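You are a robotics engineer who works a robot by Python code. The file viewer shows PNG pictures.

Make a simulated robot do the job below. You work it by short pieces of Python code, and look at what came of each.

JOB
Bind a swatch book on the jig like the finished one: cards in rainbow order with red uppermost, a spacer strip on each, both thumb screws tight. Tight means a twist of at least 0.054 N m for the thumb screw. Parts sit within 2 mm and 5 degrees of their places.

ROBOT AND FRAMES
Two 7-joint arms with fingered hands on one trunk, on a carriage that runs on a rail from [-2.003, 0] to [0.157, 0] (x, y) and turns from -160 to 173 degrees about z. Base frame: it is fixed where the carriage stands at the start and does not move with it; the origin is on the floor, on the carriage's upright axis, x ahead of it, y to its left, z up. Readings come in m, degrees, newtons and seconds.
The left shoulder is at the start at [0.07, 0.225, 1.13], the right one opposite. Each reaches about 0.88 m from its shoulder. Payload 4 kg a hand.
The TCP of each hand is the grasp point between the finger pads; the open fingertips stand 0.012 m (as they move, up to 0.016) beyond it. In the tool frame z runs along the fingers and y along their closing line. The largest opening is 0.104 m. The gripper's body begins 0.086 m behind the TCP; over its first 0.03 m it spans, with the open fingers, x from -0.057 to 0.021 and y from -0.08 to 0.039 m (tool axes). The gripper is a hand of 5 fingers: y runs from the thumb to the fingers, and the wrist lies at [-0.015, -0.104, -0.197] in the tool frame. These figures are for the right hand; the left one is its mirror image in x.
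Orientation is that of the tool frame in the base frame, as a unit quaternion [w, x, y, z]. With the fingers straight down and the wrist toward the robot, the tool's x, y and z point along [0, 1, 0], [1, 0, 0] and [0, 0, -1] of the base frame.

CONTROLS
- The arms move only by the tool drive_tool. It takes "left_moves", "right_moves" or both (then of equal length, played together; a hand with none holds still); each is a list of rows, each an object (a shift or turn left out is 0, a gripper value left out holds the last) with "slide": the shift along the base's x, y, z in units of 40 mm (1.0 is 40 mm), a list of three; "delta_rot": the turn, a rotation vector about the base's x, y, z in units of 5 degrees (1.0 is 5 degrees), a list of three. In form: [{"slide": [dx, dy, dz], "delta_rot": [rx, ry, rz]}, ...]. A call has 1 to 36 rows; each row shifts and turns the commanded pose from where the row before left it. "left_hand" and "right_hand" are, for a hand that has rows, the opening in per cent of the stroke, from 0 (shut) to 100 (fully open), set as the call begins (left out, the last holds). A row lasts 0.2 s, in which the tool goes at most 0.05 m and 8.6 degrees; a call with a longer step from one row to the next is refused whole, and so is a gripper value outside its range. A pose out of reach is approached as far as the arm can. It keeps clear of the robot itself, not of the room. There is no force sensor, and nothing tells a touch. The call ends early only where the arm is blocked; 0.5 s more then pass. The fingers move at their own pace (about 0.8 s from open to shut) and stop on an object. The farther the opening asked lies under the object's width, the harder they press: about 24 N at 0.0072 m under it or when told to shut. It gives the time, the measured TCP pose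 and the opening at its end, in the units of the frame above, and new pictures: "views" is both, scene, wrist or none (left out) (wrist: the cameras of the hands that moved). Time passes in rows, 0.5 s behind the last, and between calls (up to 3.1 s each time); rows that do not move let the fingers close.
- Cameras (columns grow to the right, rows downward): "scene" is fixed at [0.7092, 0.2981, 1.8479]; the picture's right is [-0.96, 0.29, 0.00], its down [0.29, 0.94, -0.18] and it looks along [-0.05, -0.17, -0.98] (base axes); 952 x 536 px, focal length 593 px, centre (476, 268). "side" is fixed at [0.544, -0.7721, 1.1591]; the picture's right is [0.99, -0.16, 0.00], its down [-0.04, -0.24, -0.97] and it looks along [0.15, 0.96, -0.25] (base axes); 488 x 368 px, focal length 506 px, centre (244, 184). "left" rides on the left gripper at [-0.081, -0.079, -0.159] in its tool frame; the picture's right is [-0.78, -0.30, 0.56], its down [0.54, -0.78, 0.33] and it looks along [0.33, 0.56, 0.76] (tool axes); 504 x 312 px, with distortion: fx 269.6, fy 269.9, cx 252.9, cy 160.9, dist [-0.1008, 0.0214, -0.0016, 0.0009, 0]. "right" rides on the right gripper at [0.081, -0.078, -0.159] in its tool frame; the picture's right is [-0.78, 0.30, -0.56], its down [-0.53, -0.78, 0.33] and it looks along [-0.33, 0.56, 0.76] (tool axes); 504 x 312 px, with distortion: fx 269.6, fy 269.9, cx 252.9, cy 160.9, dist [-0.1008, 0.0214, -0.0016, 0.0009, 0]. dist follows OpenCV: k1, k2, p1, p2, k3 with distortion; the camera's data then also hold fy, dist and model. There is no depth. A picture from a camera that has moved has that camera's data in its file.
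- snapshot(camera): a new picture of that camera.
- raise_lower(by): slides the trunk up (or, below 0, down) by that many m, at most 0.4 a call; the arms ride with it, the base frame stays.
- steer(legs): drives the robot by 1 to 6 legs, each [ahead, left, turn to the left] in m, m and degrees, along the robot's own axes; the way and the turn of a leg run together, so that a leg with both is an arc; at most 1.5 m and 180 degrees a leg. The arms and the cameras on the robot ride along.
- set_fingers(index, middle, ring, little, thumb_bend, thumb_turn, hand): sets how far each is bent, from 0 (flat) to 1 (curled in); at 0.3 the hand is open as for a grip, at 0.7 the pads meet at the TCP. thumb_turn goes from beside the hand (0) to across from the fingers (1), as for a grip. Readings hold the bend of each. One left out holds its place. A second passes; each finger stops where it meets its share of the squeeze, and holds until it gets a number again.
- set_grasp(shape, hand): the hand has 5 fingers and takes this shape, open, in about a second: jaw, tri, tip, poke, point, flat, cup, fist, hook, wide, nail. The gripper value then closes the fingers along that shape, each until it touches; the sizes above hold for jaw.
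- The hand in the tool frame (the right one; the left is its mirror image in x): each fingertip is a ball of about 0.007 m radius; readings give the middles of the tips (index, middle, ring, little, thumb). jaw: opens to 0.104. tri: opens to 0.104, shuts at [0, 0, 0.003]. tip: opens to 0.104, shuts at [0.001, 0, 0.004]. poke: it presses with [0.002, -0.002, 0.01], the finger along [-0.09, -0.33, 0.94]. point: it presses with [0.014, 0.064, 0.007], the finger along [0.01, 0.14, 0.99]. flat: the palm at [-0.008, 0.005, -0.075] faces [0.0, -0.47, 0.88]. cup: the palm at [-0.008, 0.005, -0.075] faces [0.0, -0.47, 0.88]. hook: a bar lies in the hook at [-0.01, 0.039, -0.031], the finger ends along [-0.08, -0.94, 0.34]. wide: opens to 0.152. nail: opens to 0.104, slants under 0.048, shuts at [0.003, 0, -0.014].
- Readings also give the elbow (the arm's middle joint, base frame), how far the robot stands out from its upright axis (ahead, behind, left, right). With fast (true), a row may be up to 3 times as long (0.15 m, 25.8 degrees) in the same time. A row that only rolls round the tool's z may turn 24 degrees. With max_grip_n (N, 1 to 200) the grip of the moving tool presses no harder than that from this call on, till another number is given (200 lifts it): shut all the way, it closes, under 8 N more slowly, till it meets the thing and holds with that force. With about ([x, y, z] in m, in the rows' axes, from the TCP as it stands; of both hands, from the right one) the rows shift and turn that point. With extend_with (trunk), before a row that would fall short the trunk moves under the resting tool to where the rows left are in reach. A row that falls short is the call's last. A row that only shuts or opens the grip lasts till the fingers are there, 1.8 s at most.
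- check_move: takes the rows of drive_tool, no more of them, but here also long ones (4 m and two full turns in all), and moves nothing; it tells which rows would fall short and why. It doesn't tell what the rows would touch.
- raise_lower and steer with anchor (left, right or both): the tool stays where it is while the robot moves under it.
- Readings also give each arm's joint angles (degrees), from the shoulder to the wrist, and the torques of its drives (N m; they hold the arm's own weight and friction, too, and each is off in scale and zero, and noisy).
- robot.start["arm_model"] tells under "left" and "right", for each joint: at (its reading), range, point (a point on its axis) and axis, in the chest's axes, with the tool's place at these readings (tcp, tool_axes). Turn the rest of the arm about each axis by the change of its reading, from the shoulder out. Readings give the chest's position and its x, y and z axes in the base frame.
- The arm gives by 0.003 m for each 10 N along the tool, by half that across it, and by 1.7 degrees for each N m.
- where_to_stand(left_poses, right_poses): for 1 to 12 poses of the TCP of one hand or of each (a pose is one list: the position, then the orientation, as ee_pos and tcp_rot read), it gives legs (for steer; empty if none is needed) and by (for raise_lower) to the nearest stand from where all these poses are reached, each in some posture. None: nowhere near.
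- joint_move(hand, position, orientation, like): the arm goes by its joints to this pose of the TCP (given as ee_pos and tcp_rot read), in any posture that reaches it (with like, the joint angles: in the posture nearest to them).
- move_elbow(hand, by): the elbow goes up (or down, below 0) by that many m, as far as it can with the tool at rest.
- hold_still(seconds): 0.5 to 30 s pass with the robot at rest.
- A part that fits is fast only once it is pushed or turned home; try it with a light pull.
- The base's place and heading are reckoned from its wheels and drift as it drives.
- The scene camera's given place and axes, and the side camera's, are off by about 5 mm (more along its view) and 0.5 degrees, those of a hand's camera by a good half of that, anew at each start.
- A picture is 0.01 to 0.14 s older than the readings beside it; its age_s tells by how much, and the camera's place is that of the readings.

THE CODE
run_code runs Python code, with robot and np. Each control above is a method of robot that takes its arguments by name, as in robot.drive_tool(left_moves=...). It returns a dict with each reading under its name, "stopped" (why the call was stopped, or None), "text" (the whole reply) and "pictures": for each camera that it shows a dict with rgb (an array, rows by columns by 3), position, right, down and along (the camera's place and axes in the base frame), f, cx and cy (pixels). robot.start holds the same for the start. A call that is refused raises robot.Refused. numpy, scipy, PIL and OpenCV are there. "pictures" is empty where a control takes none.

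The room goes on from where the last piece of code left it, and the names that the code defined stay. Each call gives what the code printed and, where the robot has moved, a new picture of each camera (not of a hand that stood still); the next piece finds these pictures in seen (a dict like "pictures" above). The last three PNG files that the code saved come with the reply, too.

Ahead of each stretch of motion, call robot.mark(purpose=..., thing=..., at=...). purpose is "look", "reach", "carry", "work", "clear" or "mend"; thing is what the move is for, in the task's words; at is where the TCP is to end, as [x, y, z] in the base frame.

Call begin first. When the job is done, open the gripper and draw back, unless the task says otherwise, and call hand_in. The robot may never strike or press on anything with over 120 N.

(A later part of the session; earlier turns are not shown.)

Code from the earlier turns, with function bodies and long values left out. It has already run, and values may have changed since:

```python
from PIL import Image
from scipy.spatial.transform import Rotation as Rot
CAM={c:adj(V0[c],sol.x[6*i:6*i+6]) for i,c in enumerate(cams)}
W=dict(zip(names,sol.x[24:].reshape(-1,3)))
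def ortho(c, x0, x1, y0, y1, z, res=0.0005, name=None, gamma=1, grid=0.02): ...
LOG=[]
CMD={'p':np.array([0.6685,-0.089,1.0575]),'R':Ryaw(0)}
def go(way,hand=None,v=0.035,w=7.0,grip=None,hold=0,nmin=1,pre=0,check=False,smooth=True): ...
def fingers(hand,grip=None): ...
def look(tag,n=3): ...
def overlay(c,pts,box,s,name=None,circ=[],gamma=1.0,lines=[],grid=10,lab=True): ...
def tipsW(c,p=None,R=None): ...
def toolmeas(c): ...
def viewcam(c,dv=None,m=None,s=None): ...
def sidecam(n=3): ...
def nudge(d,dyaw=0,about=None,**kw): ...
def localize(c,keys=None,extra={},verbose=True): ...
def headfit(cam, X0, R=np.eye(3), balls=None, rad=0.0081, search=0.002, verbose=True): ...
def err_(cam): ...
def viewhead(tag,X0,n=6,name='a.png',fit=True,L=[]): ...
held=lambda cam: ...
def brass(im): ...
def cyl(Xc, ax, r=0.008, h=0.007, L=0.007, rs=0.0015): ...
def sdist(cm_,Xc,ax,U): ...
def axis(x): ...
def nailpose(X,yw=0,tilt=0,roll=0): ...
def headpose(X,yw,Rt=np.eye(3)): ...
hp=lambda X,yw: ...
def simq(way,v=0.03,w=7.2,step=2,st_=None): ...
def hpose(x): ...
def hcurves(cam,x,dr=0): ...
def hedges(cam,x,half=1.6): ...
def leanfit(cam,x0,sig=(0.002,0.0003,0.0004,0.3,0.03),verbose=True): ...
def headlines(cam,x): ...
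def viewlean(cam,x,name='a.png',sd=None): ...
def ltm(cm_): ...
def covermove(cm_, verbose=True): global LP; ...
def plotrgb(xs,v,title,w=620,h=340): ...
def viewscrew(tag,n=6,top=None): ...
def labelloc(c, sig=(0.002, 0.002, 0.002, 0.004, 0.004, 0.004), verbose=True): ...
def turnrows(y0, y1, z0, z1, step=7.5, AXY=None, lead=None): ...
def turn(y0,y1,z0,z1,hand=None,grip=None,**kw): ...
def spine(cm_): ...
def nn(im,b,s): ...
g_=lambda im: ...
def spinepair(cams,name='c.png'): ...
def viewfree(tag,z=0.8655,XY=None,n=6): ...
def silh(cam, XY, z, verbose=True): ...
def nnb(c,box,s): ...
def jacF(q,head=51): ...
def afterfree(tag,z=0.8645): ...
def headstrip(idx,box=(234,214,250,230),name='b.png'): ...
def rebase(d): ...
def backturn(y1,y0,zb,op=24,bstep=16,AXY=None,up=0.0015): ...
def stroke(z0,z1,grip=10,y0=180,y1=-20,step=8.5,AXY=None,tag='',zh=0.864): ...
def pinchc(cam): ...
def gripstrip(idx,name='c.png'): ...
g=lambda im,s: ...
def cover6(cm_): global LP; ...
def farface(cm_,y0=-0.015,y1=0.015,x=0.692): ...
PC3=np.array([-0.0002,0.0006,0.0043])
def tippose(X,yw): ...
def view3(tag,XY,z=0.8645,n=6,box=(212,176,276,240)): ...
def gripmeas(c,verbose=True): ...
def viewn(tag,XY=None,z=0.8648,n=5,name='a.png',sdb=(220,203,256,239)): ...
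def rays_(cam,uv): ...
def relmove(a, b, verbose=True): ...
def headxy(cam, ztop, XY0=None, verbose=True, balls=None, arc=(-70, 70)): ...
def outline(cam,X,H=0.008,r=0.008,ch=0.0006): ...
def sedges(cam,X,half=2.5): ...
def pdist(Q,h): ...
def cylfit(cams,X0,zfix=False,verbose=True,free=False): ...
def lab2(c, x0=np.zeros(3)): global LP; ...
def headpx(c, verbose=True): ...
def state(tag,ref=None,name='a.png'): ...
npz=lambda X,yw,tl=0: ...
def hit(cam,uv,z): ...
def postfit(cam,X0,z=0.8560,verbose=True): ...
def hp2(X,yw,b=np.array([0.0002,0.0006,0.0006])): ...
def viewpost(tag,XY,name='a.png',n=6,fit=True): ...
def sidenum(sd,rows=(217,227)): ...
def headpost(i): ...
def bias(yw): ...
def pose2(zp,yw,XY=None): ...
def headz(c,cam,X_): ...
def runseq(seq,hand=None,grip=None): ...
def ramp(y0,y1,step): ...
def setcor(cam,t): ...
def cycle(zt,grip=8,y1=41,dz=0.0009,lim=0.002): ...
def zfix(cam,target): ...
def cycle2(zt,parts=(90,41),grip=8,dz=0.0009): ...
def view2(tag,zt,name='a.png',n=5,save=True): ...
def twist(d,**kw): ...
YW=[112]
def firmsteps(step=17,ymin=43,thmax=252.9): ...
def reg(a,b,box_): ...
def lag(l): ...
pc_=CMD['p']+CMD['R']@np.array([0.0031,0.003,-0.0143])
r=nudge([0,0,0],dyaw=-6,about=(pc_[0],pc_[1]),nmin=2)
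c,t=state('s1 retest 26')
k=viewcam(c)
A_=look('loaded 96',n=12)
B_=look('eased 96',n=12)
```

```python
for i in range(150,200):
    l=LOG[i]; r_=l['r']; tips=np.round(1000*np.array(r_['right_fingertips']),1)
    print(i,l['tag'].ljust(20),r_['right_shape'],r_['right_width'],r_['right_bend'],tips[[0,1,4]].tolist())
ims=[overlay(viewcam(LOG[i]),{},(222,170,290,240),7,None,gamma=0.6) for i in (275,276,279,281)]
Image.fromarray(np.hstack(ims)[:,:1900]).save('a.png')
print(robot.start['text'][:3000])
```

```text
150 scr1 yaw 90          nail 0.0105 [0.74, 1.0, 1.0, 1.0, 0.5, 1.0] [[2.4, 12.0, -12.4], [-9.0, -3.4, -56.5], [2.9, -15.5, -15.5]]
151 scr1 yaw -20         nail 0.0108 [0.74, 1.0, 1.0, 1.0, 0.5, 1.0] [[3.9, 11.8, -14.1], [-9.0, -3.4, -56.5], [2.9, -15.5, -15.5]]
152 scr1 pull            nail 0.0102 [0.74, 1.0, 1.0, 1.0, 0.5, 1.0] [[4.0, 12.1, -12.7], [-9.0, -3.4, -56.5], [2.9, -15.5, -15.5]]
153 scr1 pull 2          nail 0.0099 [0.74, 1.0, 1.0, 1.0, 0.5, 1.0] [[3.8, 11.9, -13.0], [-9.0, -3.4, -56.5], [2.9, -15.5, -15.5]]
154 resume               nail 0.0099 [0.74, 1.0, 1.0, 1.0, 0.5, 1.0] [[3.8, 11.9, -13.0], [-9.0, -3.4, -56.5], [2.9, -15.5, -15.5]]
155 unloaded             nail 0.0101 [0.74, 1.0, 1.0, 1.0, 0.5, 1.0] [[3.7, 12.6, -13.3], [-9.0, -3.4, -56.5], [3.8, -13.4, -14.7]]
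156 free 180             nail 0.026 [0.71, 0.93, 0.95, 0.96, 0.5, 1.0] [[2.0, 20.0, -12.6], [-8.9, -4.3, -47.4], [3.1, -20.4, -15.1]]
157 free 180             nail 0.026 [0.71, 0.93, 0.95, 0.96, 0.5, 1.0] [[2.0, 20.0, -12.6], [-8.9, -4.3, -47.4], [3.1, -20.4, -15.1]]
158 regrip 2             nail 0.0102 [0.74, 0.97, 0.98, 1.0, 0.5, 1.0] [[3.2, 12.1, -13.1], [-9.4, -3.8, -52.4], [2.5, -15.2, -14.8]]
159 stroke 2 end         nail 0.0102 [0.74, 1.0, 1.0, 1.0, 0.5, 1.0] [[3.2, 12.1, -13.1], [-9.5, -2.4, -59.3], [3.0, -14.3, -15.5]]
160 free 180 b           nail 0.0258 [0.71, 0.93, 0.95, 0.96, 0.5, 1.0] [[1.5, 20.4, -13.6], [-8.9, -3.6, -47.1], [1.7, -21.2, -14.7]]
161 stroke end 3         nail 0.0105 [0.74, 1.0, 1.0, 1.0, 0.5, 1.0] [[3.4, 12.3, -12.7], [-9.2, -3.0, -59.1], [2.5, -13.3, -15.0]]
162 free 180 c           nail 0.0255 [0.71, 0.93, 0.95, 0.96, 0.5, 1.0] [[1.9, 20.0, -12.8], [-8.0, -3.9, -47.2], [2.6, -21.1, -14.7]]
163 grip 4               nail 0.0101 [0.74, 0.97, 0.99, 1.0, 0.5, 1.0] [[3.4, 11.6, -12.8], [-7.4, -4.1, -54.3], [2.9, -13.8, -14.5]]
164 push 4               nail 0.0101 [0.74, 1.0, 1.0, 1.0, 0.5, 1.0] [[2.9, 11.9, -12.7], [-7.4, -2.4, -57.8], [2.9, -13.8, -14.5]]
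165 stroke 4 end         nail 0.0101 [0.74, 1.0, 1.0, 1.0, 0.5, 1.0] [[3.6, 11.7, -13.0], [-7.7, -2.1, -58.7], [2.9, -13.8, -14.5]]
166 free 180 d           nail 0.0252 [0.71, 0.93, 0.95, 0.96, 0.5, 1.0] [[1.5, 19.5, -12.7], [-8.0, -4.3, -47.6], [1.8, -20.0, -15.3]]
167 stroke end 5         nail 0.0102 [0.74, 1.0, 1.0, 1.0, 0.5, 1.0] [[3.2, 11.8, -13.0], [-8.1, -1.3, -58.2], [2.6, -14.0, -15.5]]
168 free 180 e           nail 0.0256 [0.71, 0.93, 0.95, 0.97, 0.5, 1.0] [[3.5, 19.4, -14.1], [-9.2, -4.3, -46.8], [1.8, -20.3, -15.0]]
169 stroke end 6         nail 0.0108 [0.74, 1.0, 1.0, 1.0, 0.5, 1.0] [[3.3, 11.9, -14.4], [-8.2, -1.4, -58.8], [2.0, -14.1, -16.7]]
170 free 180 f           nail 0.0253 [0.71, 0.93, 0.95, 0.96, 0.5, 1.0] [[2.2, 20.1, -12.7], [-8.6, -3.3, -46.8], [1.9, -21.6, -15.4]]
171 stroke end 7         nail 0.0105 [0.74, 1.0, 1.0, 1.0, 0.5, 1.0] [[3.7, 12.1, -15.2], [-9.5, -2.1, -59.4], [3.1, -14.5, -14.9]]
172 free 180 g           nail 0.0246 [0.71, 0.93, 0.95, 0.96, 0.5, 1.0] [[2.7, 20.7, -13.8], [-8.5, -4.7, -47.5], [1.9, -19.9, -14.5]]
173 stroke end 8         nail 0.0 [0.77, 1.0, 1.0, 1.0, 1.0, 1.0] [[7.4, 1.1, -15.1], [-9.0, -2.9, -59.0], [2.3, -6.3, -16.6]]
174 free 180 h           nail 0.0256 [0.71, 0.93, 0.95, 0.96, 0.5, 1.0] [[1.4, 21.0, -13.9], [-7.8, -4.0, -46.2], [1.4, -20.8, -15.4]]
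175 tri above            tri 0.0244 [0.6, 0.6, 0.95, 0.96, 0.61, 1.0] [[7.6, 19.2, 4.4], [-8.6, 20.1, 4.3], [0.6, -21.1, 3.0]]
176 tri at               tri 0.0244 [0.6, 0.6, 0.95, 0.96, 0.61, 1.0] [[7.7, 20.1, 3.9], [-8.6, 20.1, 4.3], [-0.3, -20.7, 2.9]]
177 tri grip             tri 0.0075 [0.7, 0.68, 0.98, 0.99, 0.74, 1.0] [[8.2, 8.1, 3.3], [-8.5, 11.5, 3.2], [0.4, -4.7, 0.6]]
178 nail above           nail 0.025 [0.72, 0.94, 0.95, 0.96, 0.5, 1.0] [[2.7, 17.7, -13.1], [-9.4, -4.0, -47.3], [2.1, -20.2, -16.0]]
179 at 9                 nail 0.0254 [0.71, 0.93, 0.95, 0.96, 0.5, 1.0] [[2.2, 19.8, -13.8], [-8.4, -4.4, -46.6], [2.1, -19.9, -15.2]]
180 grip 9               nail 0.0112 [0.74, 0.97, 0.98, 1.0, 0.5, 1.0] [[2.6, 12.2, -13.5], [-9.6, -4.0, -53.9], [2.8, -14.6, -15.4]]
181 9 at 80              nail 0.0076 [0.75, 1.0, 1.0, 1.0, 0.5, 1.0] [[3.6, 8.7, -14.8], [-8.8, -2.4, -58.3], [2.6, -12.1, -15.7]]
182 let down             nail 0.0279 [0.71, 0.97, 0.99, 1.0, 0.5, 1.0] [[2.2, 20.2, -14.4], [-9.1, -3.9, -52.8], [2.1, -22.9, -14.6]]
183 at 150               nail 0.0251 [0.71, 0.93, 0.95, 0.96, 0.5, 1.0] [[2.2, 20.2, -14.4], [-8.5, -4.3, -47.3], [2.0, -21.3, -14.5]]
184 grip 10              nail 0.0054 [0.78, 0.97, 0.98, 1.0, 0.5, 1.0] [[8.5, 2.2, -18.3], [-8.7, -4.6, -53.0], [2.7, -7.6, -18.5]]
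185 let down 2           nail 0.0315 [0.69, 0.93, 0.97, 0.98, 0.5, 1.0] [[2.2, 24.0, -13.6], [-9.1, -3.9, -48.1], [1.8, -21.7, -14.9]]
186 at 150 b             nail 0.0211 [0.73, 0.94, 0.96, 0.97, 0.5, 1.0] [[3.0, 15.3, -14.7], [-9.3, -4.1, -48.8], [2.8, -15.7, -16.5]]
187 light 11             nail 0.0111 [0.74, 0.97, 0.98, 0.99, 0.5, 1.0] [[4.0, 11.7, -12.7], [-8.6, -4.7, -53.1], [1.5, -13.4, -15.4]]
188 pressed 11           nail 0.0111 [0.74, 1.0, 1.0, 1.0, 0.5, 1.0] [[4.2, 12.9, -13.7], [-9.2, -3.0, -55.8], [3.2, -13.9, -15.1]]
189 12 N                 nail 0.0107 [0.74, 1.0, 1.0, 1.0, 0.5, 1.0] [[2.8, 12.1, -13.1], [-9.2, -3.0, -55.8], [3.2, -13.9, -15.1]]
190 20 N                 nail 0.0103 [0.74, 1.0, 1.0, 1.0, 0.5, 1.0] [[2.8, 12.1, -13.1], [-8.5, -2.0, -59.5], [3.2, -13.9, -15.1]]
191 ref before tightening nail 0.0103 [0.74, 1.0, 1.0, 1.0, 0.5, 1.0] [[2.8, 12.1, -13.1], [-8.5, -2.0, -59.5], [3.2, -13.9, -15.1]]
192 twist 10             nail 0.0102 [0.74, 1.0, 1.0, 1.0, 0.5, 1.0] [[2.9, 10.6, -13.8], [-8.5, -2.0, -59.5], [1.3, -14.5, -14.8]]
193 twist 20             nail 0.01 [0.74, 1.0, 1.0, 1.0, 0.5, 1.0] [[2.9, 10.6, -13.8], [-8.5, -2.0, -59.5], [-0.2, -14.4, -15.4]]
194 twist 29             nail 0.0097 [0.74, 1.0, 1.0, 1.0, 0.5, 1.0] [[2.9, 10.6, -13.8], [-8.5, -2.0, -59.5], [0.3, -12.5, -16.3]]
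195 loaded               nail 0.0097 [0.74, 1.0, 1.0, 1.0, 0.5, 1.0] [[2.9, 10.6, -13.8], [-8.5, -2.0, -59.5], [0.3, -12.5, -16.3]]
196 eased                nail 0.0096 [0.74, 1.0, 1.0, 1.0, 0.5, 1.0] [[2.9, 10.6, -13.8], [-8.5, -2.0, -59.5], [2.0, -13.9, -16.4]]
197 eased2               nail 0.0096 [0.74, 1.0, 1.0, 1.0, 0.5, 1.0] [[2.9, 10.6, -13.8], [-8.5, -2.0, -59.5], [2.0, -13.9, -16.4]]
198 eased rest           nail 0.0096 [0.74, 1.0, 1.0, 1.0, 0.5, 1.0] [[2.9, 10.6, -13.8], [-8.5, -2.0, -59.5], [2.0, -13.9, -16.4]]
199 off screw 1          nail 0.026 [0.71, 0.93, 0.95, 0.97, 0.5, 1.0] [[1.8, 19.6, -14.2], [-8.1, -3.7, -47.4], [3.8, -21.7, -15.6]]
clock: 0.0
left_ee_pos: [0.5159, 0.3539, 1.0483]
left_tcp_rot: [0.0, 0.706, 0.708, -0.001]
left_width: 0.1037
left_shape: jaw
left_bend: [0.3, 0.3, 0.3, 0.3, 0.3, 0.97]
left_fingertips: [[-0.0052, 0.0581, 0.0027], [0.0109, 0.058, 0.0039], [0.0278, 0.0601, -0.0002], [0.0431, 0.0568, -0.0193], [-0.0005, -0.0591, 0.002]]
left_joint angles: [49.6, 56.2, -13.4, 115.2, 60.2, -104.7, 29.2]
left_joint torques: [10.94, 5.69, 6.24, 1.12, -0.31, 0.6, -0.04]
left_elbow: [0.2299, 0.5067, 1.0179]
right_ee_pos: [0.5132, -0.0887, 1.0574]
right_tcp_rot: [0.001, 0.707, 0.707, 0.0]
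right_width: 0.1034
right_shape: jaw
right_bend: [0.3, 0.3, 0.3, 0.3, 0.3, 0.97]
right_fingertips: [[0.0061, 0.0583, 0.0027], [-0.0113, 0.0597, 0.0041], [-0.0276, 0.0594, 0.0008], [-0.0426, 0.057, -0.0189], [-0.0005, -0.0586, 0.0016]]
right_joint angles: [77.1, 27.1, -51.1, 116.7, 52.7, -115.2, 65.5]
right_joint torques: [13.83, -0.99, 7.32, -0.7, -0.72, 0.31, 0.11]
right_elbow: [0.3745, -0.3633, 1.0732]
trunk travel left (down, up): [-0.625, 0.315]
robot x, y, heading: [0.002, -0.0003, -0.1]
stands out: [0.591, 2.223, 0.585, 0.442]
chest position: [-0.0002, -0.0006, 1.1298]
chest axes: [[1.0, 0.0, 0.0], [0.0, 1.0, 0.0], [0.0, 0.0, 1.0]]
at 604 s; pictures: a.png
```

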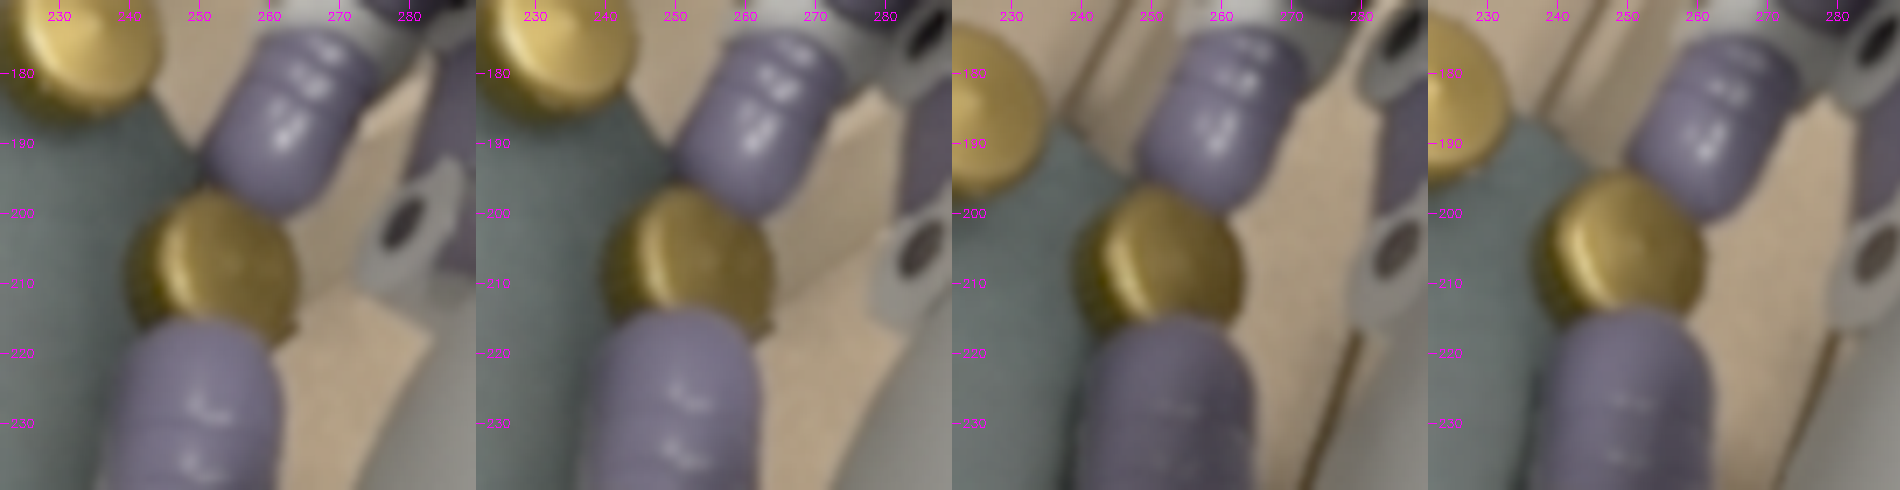

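```python
c,t=state('eased 96 b'); k=viewcam(c); cover6(k)
ims=[overlay(LOG[i]['sd'],{},(212,210,268,280),11,None,gamma=0.7) for i in (276,279,282)]
Image.fromarray(np.hstack(ims)).save('b.png')
```

```text
look 282 eased 96 b
 loc eased 96 b  rms 0.00
   tcp(map) [0.6843 0.1288 0.8466] true-cmd [ 0.5 -0.3  2. ] [ 0.25  0.19 -0.09]
   pinch [0.6814 0.127  0.8609] balls [[0.6799, 0.1401, 0.8606], [0.6835, 0.1139, 0.8614]] tips [[3.2, 12.3, -13.5], [2.4, -14.1, -15.4]]
   head in tool [  5.79  -0.99 -15.49] 37
   index 260.96 thumb 249.30 head 250.89 (w 26.1)  twist -11.66  ecc -4.24
   torques [5.93, 2.57, 6.32, 0.45, 0.19, 0.26, 0.1]
   cover [-3.43 -0.97 -0.68] [0.49 0.27 0.97] cost 0.220
at 604 s; pictures: a.png, b.png
```

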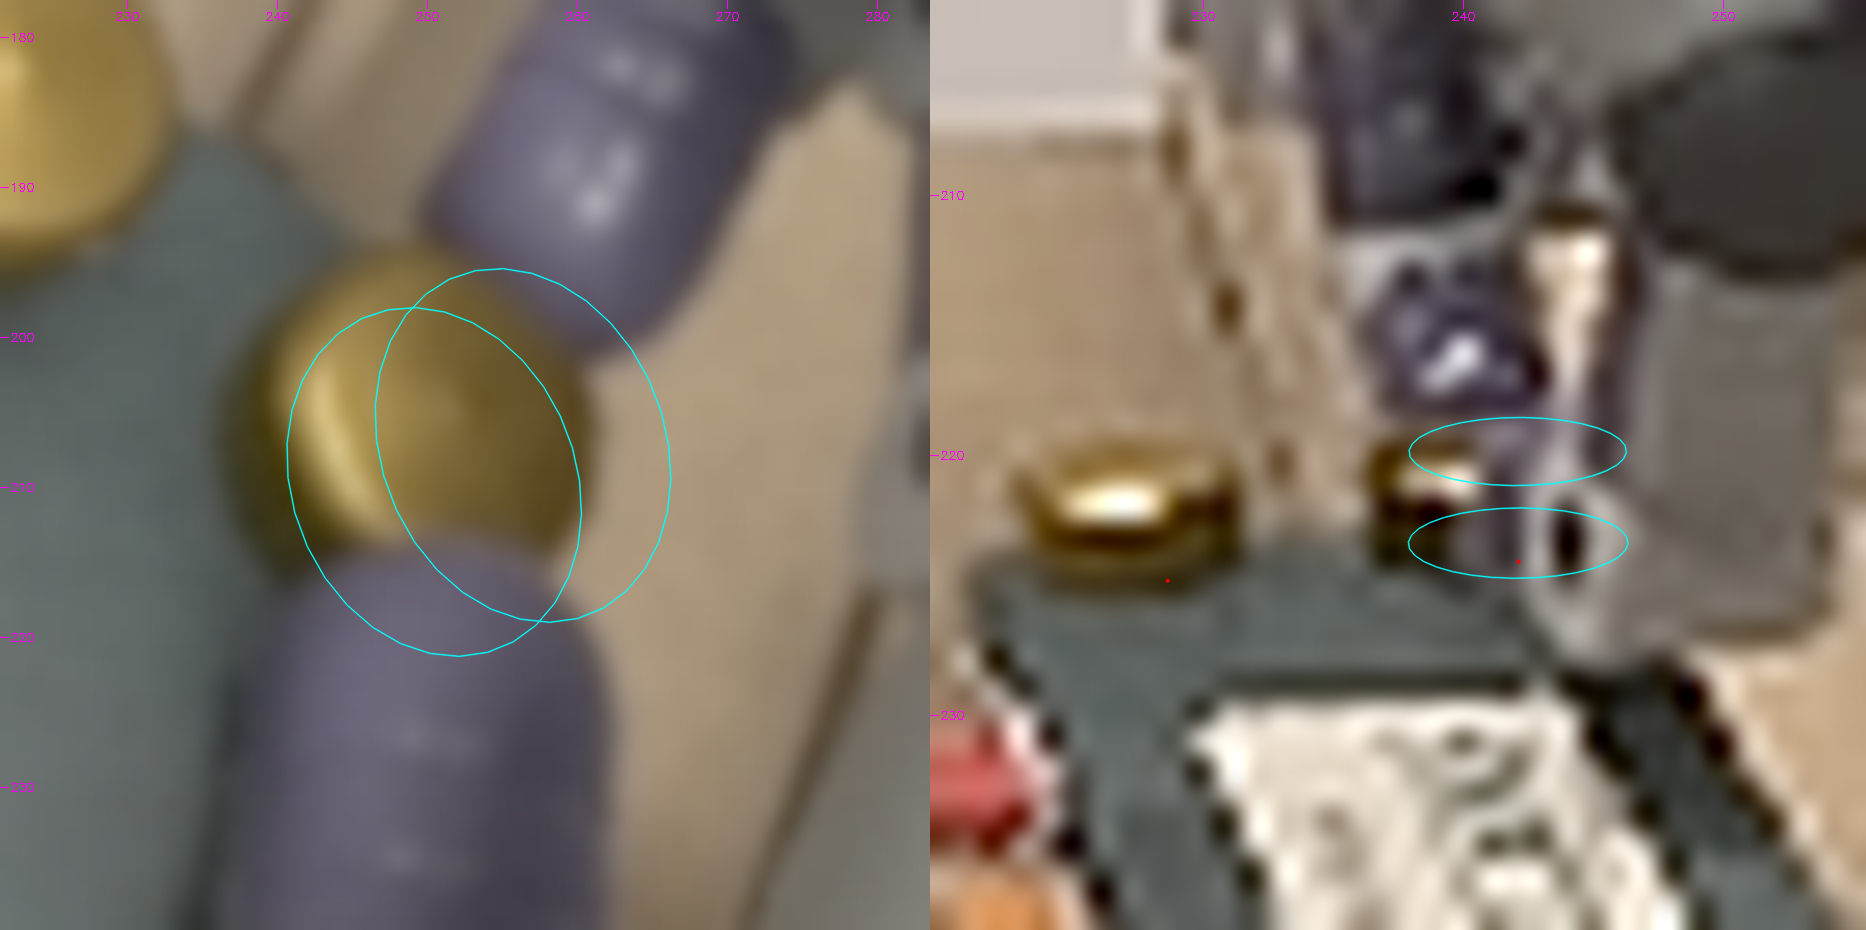

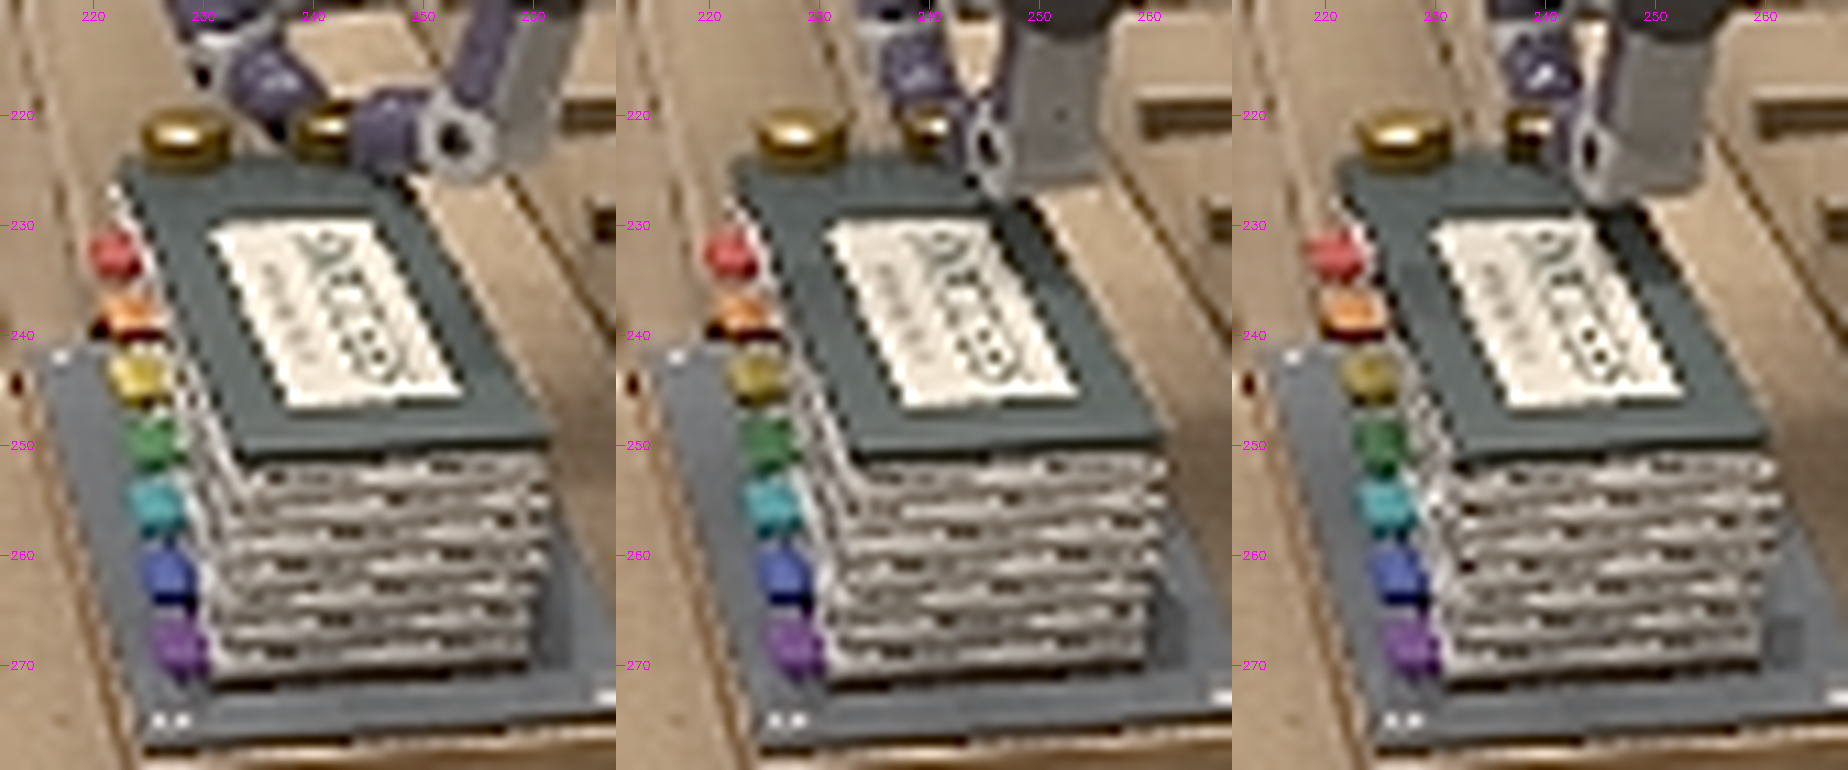

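```python
ims=[];im2=[]
for i in (175,176,177):
    l=LOG[i]; kk=viewcam(l); T=np.array(tipsW(l,kk['tp'],kk['tR'])); print(i,l['tag'],'tcp',np.round(kk['tp'],4),'yaw',np.round(np.degrees(np.arctan2(kk['tR'][1,1],kk['tR'][0,1])),1),np.round(T[[0,1,4]],4).tolist(),l['r']['right_joint torques'])
    ims.append(overlay(kk,{},(205,160,295,250),7,None,[(T[j],0.007) for j in (0,1,4)],gamma=0.6))
    im2.append(overlay(l['sd'],{},(222,200,264,242),15,None,[(T[j],0.007) for j in (0,1,4)],gamma=0.7))
Image.fromarray(np.vstack([np.hstack(ims),np.hstack(im2)])).save('a.png'); print(PC3)
```

```text
175 tri above tcp [0.6814 0.1272 0.8859] yaw 179.6 [[0.6622, 0.1198, 0.8816], [0.6614, 0.136, 0.8817], [0.7025, 0.1265, 0.8828]] [9.89, 4.98, 8.51, 0.91, 0.74, -0.18, 0.06]
176 tri at tcp [0.6827 0.1265 0.8674] yaw 179.6 [[0.6626, 0.1189, 0.8636], [0.6627, 0.1352, 0.8631], [0.7034, 0.1266, 0.8644]] [10.22, 5.24, 8.4, 1.18, 0.71, -0.19, 0.0]
177 tri grip tcp [0.6825 0.1271 0.8703] yaw 179.6 [[0.6744, 0.1189, 0.867], [0.6711, 0.1356, 0.8671], [0.6872, 0.1266, 0.8697]] [8.78, 5.07, 6.63, 0.89, 0.23, -0.15, 0.05]
[-0.0002  0.0006  0.0043]
at 604 s; pictures: a.png
```

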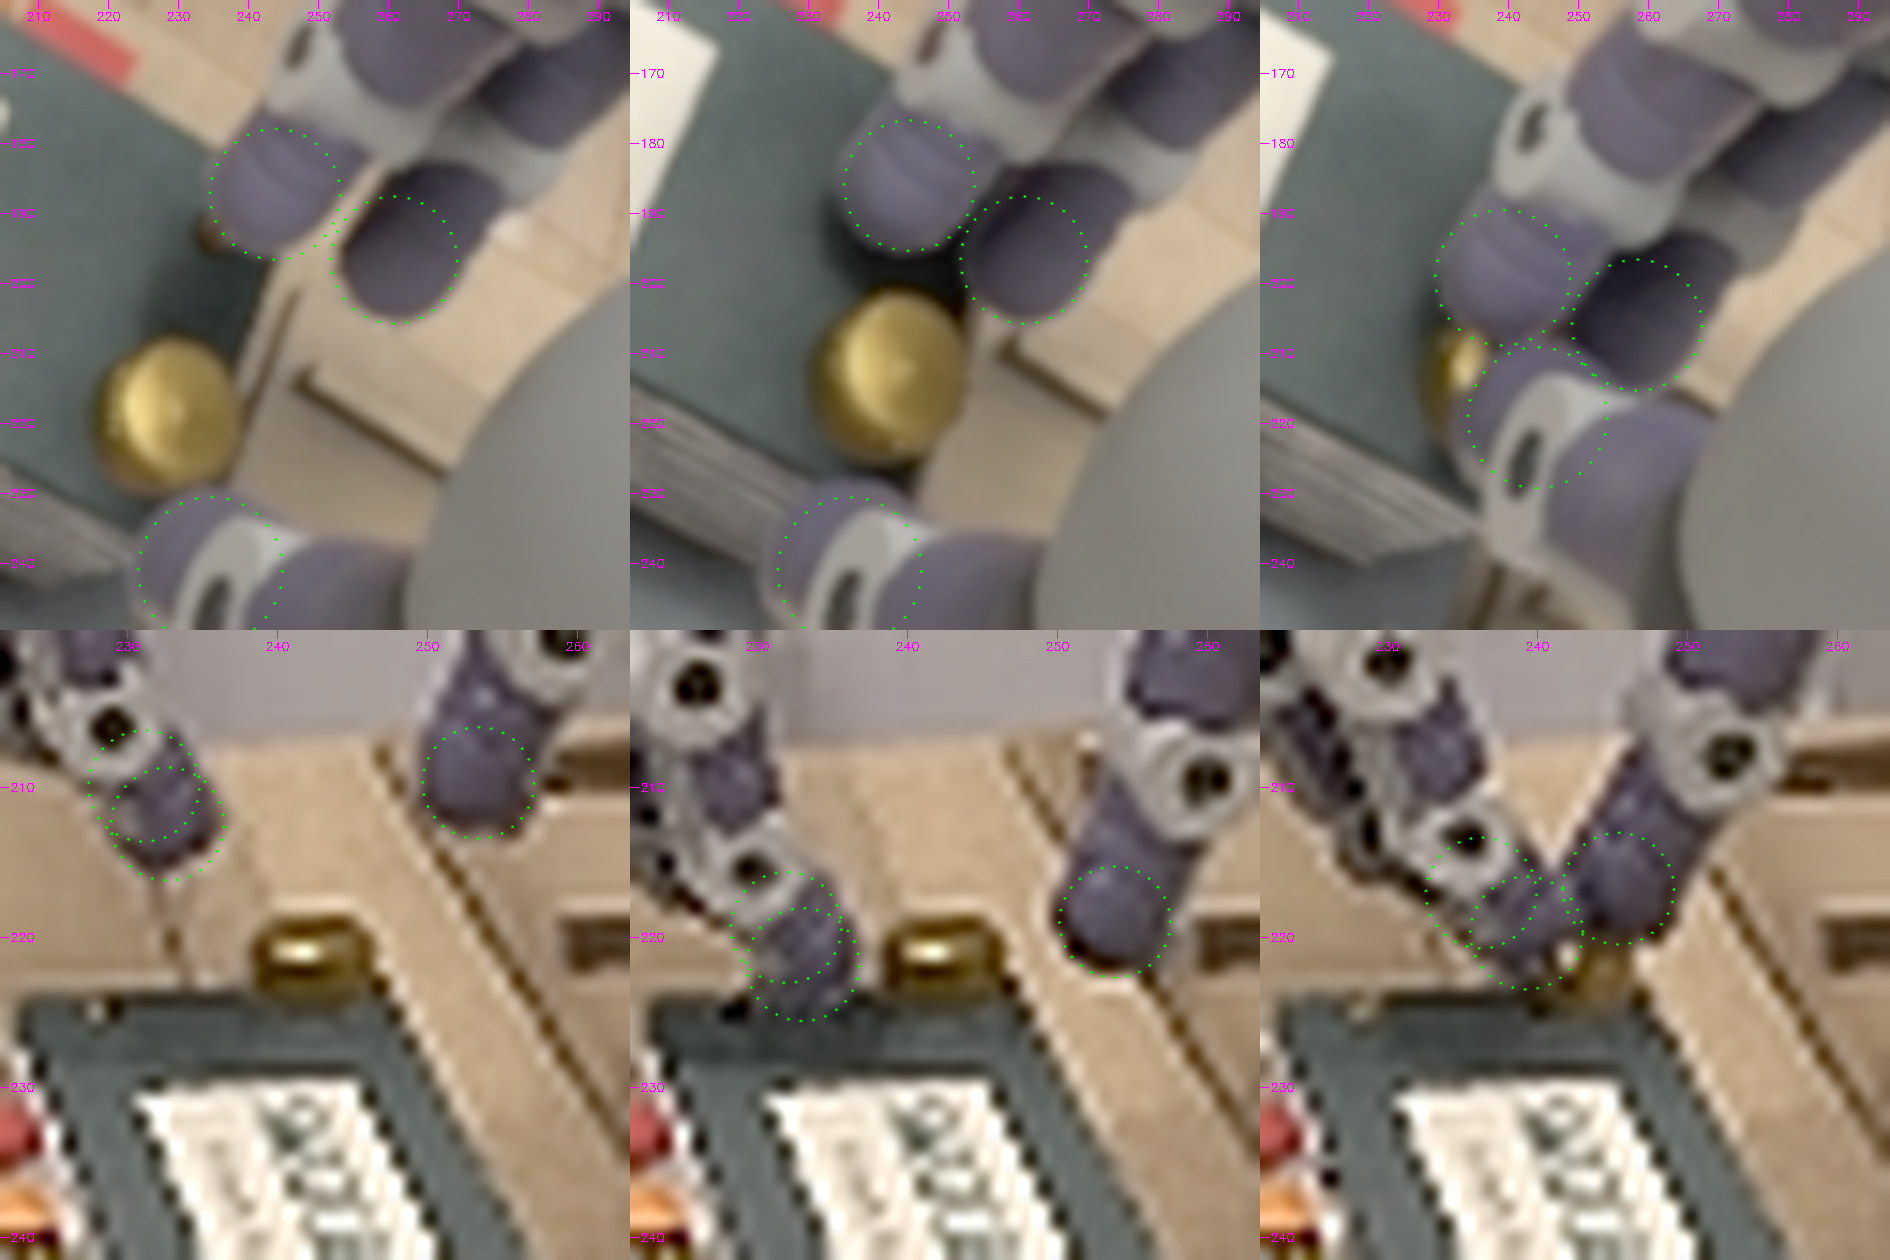

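```python
for i in list(range(186,200))+list(range(233,283)):
    l=LOG[i]; p_,R_=toolmeas(l); d=Rot.from_matrix(R_@l['cmd_R'].T).as_rotvec(degrees=True); dp=l['cmd_R'].T@(p_-l['cmd_p'])
    print(i,l['tag'].ljust(22),np.round(d,2),'tool',np.round(1000*dp,1),'tw %.1f'%(gripmeas(l,False)[1]-gripmeas(l,False)[0]),l['r']['right_joint angles'][4:],l['r']['right_joint torques'][4:])
```

```text
186 at 150 b               [-0.08  0.05 -0.15] tool [-1.2 -0.1 -0.6] tw -13.8 [117.0, -66.5, -90.7] [0.85, -0.18, 0.11]
187 light 11               [-0.02  0.04 -0.15] tool [-1.  -0.2 -0.8] tw -9.5 [117.1, -66.5, -90.7] [0.88, -0.08, 0.08]
188 pressed 11             [-0.03 -0.01 -0.16] tool [-1.2 -0.6 -1.9] tw -9.7 [117.1, -66.5, -91.0] [0.11, 0.1, 0.11]
189 12 N                   [-0.04 -0.01 -0.15] tool [-1.1 -0.6 -1.8] tw -10.5 [117.1, -66.5, -91.0] [0.18, 0.09, 0.12]
190 20 N                   [-0.03 -0.01 -0.15] tool [-1.  -0.5 -1.9] tw -10.6 [117.1, -66.5, -90.9] [0.15, 0.13, 0.01]
191 ref before tightening  [-0.03 -0.01 -0.15] tool [-1.  -0.5 -1.9] tw -10.5 [117.1, -66.5, -90.9] [0.15, 0.13, 0.01]
192 twist 10               [-0.04  0.16  0.12] tool [-0.4  0.1 -2.6] tw -8.8 [117.2, -59.1, -83.8] [-0.17, 0.12, 0.14]
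193 twist 20               [0.13 0.39 0.24] tool [-0.6  0.5 -2.1] tw -7.3 [116.9, -51.2, -76.1] [-0.1, 0.2, 0.03]
194 twist 29               [0.12 0.35 0.1 ] tool [-1.7  0.7 -1.6] tw -7.4 [114.4, -43.7, -67.2] [-0.04, 0.08, 0.12]
195 loaded                 [0.12 0.35 0.1 ] tool [-1.7  0.7 -1.6] tw -7.4 [114.4, -43.7, -67.2] [-0.04, 0.08, 0.12]
196 eased                  [0.13 0.37 0.09] tool [-1.3  0.3 -1.3] tw -11.4 [114.3, -43.7, -67.1] [0.31, -0.03, 0.14]
197 eased2                 [0.11 0.34 0.05] tool [-0.7  0.1 -1.4] tw -10.8 [114.3, -43.7, -67.1] [0.31, -0.03, 0.14]
198 eased rest             [0.11 0.34 0.05] tool [-0.7  0.1 -1.4] tw -10.8 [114.3, -43.7, -67.1] [0.31, -0.03, 0.14]
199 off screw 1            [-0.18  0.2   0.03] tool [-0.4  0.8 -1. ] tw -18.0 [108.8, -44.7, -58.6] [0.44, 0.27, 0.05]
233 s9 end                 [ 0.53  0.09 -0.17] tool [ 0.1  0.1 -3. ] tw -9.3 [12.8, -59.9, 90.7] [-0.24, -0.24, -0.07]
234 s9 back                [-0.06  0.36 -0.09] tool [-0.1 -1.5 -1.4] tw -13.8 [121.7, -51.5, -83.2] [0.63, 0.06, 0.15]
235 s10 at 90              [ 0.16  0.11 -0.01] tool [-0.  -0.6 -1.9] tw -9.3 [64.9, -22.5, 5.1] [-0.11, 0.55, 0.12]
236 s10 at 41              [ 0.42  0.15 -0.1 ] tool [-1.6  0.2 -2.5] tw -8.5 [13.0, -59.8, 90.5] [-0.94, -0.12, 0.1]
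237 s10 back               [ 0.04  0.27 -0.15] tool [ 0.6 -1.  -2.4] tw -13.5 [121.6, -51.3, -83.2] [0.57, 0.08, 0.05]
238 s11 at 90              [ 0.17  0.4  -0.03] tool [ 0.2 -0.2 -3. ] tw -9.1 [65.7, -22.2, 4.5] [-0.12, 0.52, 0.06]
239 s11 at 41              [ 0.41  0.14 -0.09] tool [-1.1 -0.  -3.2] tw -8.7 [13.5, -60.0, 90.9] [-0.8, -0.21, 0.07]
240 s11 back               [0.08 0.18 0.11] tool [-0.1 -0.4 -2.3] tw -15.2 [122.1, -51.0, -83.9] [0.58, 0.0, 0.17]
241 s12 at 107             [ 0.05  0.32 -0.05] tool [ 0.  -1.  -3.1] tw -10.4 [101.3, -27.2, -41.5] [0.1, 0.5, 0.06]
242 s12 at 74              [0.45 0.23 0.11] tool [-0.7 -0.7 -3.6] tw -9.6 [32.3, -28.5, 47.7] [-0.26, 0.12, 0.05]
243 s12 at 41              [ 0.42 -0.02 -0.13] tool [-0.7 -0.8 -3. ] tw -8.9 [13.2, -60.3, 91.8] [-0.42, -0.2, 0.04]
244 s12 back               [0.04 0.22 0.13] tool [ 0.2 -2.  -3. ] tw -14.9 [123.6, -50.2, -84.5] [0.57, 0.0, 0.12]
245 s13 at 107             [ 0.11  0.26 -0.14] tool [ 0.5 -0.7 -2.5] tw -10.0 [101.7, -26.2, -41.6] [0.04, 0.31, 0.04]
246 s13 at 74              [0.16 0.27 0.04] tool [-0.5 -0.3 -3.2] tw -10.0 [32.7, -28.6, 47.8] [-0.43, 0.16, 0.07]
247 s13 at 41              [ 0.16  0.15 -0.18] tool [-1.4 -0.5 -3.2] tw -9.2 [13.4, -60.0, 92.3] [-0.56, -0.16, 0.0]
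248 s13 back               [0.03 0.14 0.11] tool [-0.1 -1.2 -3.4] tw -14.6 [123.8, -49.6, -84.9] [0.61, 0.04, 0.09]
249 s14 at 107             [0.16 0.15 0.05] tool [-0.2 -1.5 -3.5] tw -9.2 [102.4, -25.9, -42.6] [0.15, 0.5, 0.04]
250 s14 at 74              [ 0.16  0.23 -0.16] tool [-0.9 -1.  -3.1] tw -8.3 [31.3, -28.8, 49.2] [-0.3, 0.41, 0.12]
251 s14 at 41              [ 0.42 -0.07 -0.  ] tool [-0.7 -0.1 -3.4] tw -9.0 [12.4, -59.7, 92.8] [-0.53, -0.11, 0.0]
252 s14 back               [-0.01  0.21 -0.11] tool [ 0.7 -1.8 -2.8] tw -14.6 [125.9, -48.1, -85.8] [0.74, -0.03, 0.08]
253 s15 light              [-0.06  0.19 -0.15] tool [ 0.6 -1.6 -3. ] tw -11.1 [125.9, -48.1, -85.6] [0.46, -0.07, 0.03]
254 s15 firm               [-0.03  0.2  -0.17] tool [ 0.2 -0.7 -4.6] tw -10.3 [125.9, -48.0, -85.7] [0.21, -0.05, 0.11]
255 s15 twist 15           [-0.03  0.21 -0.01] tool [-0.  -0.5 -4.6] tw -8.4 [120.7, -37.3, -71.1] [0.07, 0.35, 0.07]
256 s15 twist 28           [ 0.01  0.15 -0.17] tool [ 0.2 -0.6 -4.4] tw -9.0 [109.7, -27.9, -52.0] [0.09, 0.35, 0.02]
257 s15 firm 95            [0.22 0.07 0.14] tool [-0.5 -0.8 -4.7] tw -9.9 [77.5, -20.3, -9.8] [-0.14, 0.28, 0.09]
258 s15 firm 78            [0.26 0.04 0.12] tool [-0.2 -0.1 -4.4] tw -9.4 [37.0, -25.4, 41.1] [-0.15, 0.12, 0.07]
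259 s15 firm 61            [0.34 0.07 0.1 ] tool [-0.7 -0.3 -4.4] tw -10.2 [18.2, -39.3, 71.4] [-0.37, -0.14, 0.0]
260 s15 firm 44            [ 0.34 -0.05  0.12] tool [-0.6 -0.4 -4.2] tw -2.2 [12.1, -56.1, 90.9] [-0.17, 0.27, 0.02]
261 loaded 44              [ 0.34 -0.05  0.12] tool [-0.6 -0.4 -4.2] tw -2.1 [12.1, -56.1, 90.9] [-0.17, 0.27, 0.02]
262 eased 44               [0.28 0.01 0.17] tool [-1.  -1.2 -4.5] tw -11.0 [12.2, -56.1, 90.8] [-0.25, -0.07, 0.03]
263 eased 44 b             [0.28 0.01 0.17] tool [-1.  -1.1 -4.4] tw -10.8 [12.2, -56.1, 90.8] [-0.25, -0.07, 0.03]
264 s15 back               [-0.17  0.26 -0.06] tool [ 0.7 -0.5 -3.5] tw -14.8 [124.2, -48.9, -85.3] [0.58, -0.05, -0.02]
265 s16 light              [-0.17  0.23 -0.06] tool [ 1.3 -0.6 -2.8] tw -11.2 [124.2, -48.7, -85.6] [0.56, -0.11, 0.1]
266 s16 firm               [-0.13  0.27 -0.09] tool [ 1.2 -0.4 -4.2] tw -10.3 [124.4, -48.6, -85.8] [0.01, -0.01, 0.09]
267 s16 twist 10           [0.02 0.34 0.16] tool [ 0.6 -0.3 -4.1] tw -9.2 [122.4, -41.5, -77.6] [-0.11, 0.06, -0.03]
268 s16 twist 20           [0.17 0.35 0.08] tool [ 0.1 -0.2 -4.5] tw -8.8 [117.8, -33.8, -66.6] [0.05, 0.27, 0.14]
269 s16 firm 104           [0.12 0.08 0.15] tool [ 0.2 -0.3 -4.1] tw -9.1 [97.6, -23.0, -36.5] [-0.06, 0.36, 0.2]
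270 s16 firm 88            [ 0.36  0.22 -0.02] tool [ 0.6  0.3 -4.6] tw -6.3 [57.2, -19.7, 13.8] [-0.28, -0.02, 0.07]
271 s16 firm 81            [ 0.02  0.32 -0.04] tool [-0.8 -1.4 -3.2] tw -2.1 [42.0, -23.2, 33.4] [-0.03, 0.81, 0.12]
272 let down 3             [0.11 0.26 0.02] tool [ 0.1 -0.7 -4. ] tw -14.2 [42.8, -23.6, 32.8] [-0.16, 0.58, 0.03]
273 after settle           [0.11 0.26 0.02] tool [ 0.1 -0.7 -4. ] tw -14.2 [42.8, -23.6, 32.8] [-0.16, 0.58, 0.03]
274 s1 retest open         [-0.02  0.18  0.08] tool [-0.5 -0.6 -1. ] tw -15.8 [122.1, -38.6, -72.9] [0.35, 0.26, 0.06]
275 s1 retest light        [-0.01  0.2   0.05] tool [ 0.1 -0.8 -1.4] tw -11.8 [122.2, -38.5, -73.1] [0.56, 0.15, 0.11]
276 s1 retest firm         [0.13 0.17 0.03] tool [-0.4  0.  -2.6] tw -10.7 [122.3, -38.4, -73.2] [0.23, 0.01, -0.04]
277 s1 retest 10           [0.14 0.29 0.02] tool [-0.5 -0.2 -2.5] tw -8.8 [116.2, -30.7, -60.5] [0.11, 0.31, -0.02]
278 s1 retest 20           [0.08 0.3  0.03] tool [-0.   0.8 -2.8] tw -7.7 [104.0, -24.0, -41.7] [-0.03, 0.29, 0.19]
279 s1 retest 26           [ 0.25  0.2  -0.03] tool [-0.5 -0.2 -2.2] tw -6.4 [91.8, -20.5, -25.7] [0.02, 0.15, 0.16]
280 loaded 96              [ 0.25  0.2  -0.03] tool [-0.5 -0.2 -2.2] tw -6.4 [91.8, -20.5, -25.7] [0.02, 0.15, 0.16]
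281 eased 96               [ 0.25  0.19 -0.09] tool [-0.5 -0.3 -2. ] tw -11.6 [91.7, -20.4, -25.6] [0.19, 0.26, 0.1]
282 eased 96 b             [ 0.25  0.19 -0.09] tool [-0.5 -0.3 -2. ] tw -11.7 [91.7, -20.4, -25.6] [0.19, 0.26, 0.1]
at 604 s; pictures: none, as the robot has not moved
```

```python
sc=dict(CAM['scene']); sc['rgb']=robot.start['pictures']['scene']['rgb'].astype(float)
a=ortho(sc,0.60,0.80,-0.10,0.25,0.812,res=0.0003,gamma=0.8,grid=0.02)
Image.fromarray(a).save('a.png')
sd=sidecam(10); overlay(sd,{},(205,200,325,330),8,'b.png',gamma=0.7)
print({k_:np.round(v_,4) for k_,v_ in W.items()})
```

```text
{'back_f': array([0.8725, 0.2378, 0.8179]), 'back_n': array([0.8464, 0.2375, 0.818 ]), 'blue_f': array([0.9526, 0.086 , 0.8175]), 'blue_n': array([0.9266, 0.0856, 0.8175]), 'cyan_f': array([0.87  , 0.391 , 0.8175]), 'cyan_n': array([0.8438, 0.3906, 0.8175]), 'front_f': array([0.9482, 0.3924, 0.818 ]), 'green_f': array([0.7966, 0.0837, 0.8175]), 'green_n': array([0.7707, 0.0833, 0.8175]), 'j_lf': array([0.7015, 0.1451, 0.8158]), 'j_ln': array([0.6353, 0.1451, 0.8158]), 'j_rf': array([ 0.701 , -0.0107,  0.8157]), 'j_rn': array([ 0.6348, -0.0106,  0.8157]), 'mscr_f': array([ 0.7749, -0.1164,  0.8507]), 'mscr_n': array([ 0.7487, -0.1172,  0.8507]), 'orange_f': array([0.7919, 0.3897, 0.8175]), 'orange_n': array([0.7659, 0.3893, 0.8175]), 'pk_f': array([0.6813, 0.1272, 0.8154]), 'pk_n': array([0.6551, 0.1269, 0.8154]), 'postA_bot': array([ 0.6084, -0.1425,  0.8028]), 'postA_top': array([ 0.6083, -0.1423,  0.8447]), 'postB_bot': array([ 0.8786, -0.1016,  0.8028]), 'postB_top': array([ 0.8773, -0.1018,  0.8447]), 'red_f': array([0.8745, 0.0848, 0.8176]), 'red_n': array([0.8486, 0.0844, 0.8175]), 's0_f': array([0.6776, 0.1797, 0.8164]), 's0_n': array([0.6517, 0.1806,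 0.8164]), 's1_f': array([0.6787, 0.2138, 0.8164]), 's1_n': array([0.6527, 0.2146, 0.8164]), 's2_f': array([0.6799, 0.2478, 0.8164]), 's2_n': array([0.6539, 0.2486, 0.8164]), 's3_f': array([0.681 , 0.2818, 0.8164]), 's3_n': array([0.6549, 0.2826, 0.8165]), 's4_f': array([0.6821, 0.3158, 0.8164]), 's4_n': array([0.6561, 0.3166, 0.8165]), 's5_f': array([0.6832, 0.3499, 0.8165]), 's5_n': array([0.6571, 0.3506, 0.8164]), 's6_f': array([0.6843, 0.3837, 0.8164]), 's6_n': array([0.6581, 0.3846, 0.8164]), 'scr1': array([ 0.6486, -0.0677,  0.8211]), 'scr2': array([ 0.6485, -0.1115,  0.8211]), 'violet_f': array([0.7942, 0.2367, 0.8175]), 'violet_n': array([0.7683, 0.2363, 0.8175]), 'yellow_f': array([0.9503, 0.2391, 0.8175]), 'yellow_n': array([0.9243, 0.2388, 0.8175]), 'Pn': array([0.6552, 0.1269, 0.8553]), 'Pf': array([0.6809, 0.1268, 0.8553]), 'front_n': array([0.9222, 0.392 , 0.818 ])}
at 604 s; pictures: a.png, b.png
```

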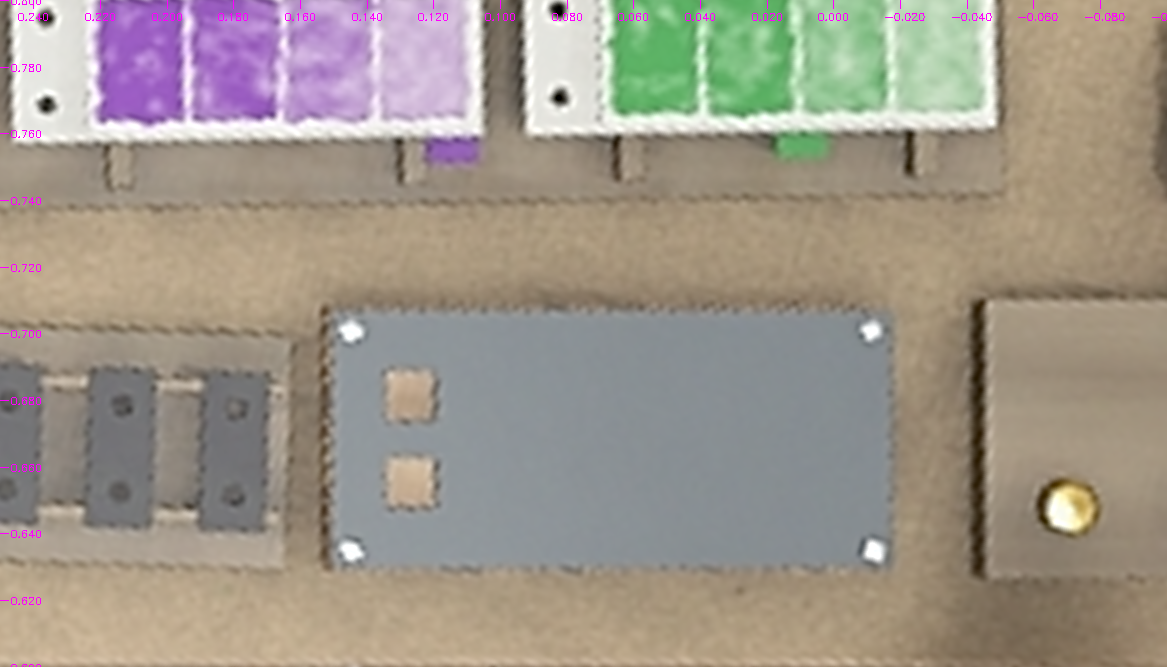

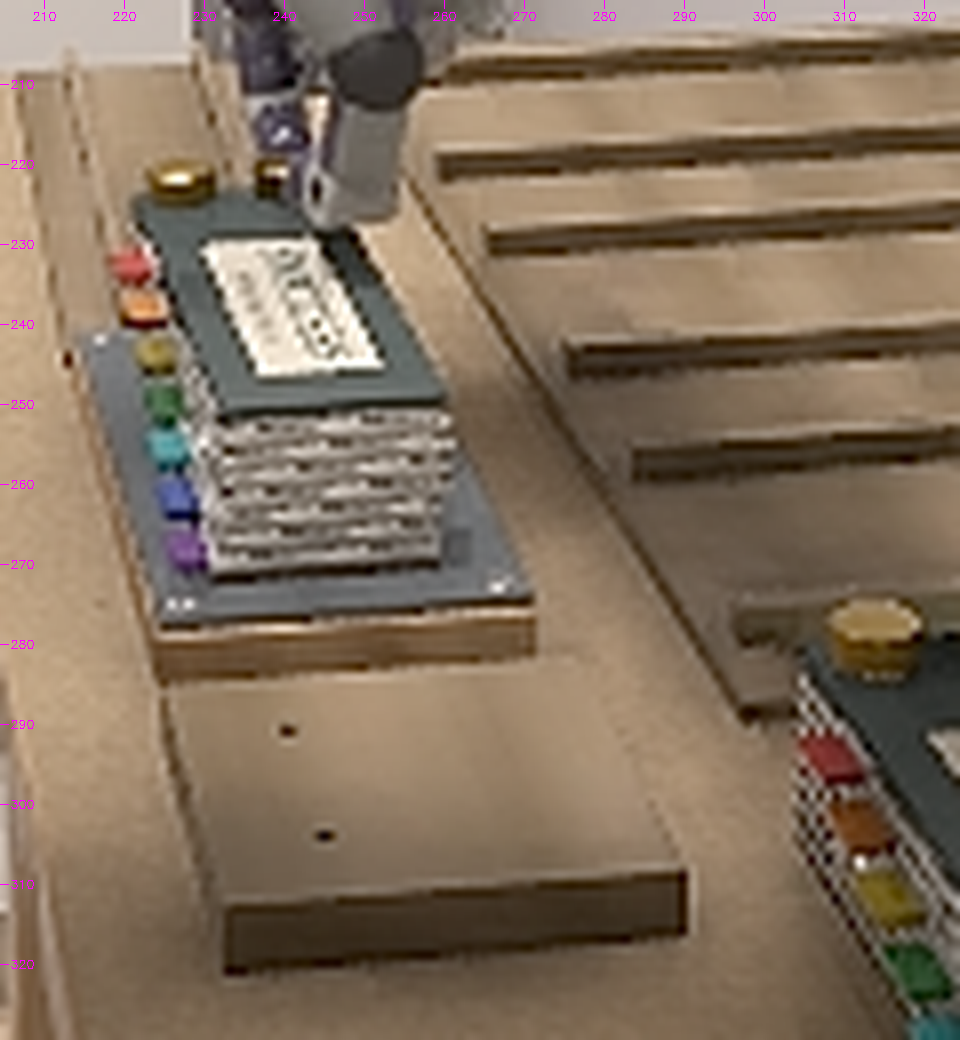

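```python
robot.mark(purpose='work',thing='book (stand the posts upright, let go of the screw)',at=[float(v) for v in CMD['p']+[0.0028,0,0.003]])
p0=CMD['p'].copy(); go([(p0+[0.0028,0,0.0008],CMD['R']),(p0+[0.0028,0,0.003],CMD['R'])],nmin=3)
c,t=state('upright?'); k=viewcam(c); cover6(k)
```

```text
t 604.6 stop None p [0.6868 0.128  0.8482] yaw 95.84 tilt -2.31 0.34 w 0.0092 q [70.7, 81.7, -106.3, 110.8, 92.9, -20.8, -26.7] chest [0.1563, 0.0004, 1.2417]
   rows 3 meas-cmd mm [ 0.2576 -1.0541  0.5599]
look 283 upright?
 loc upright?  rms 0.00
   tcp(map) [0.6866 0.1288 0.848 ] true-cmd [ 0.1 -0.3  0.4] [ 0.18  0.26 -0.11]
   pinch [0.6837 0.127  0.8623] balls [[0.683, 0.1383, 0.862], [0.6861, 0.1144, 0.8626]] tips [[2.7, 10.4, -13.6], [2.1, -13.7, -15.1]]
   head in tool [  5.63  -1.15 -15.5 ] 37
   index 260.67 thumb 249.48 head 250.80 (w 25.7)  twist -11.20  ecc -4.28
   torques [7.23, 3.6, 8.63, 1.03, 0.02, 0.7, 0.08]
   cover [-1.8  -0.52  0.29] [ 0.64  0.12 -0.2 ] cost 0.203
at 605 s; pictures: scene, side, a.png
```

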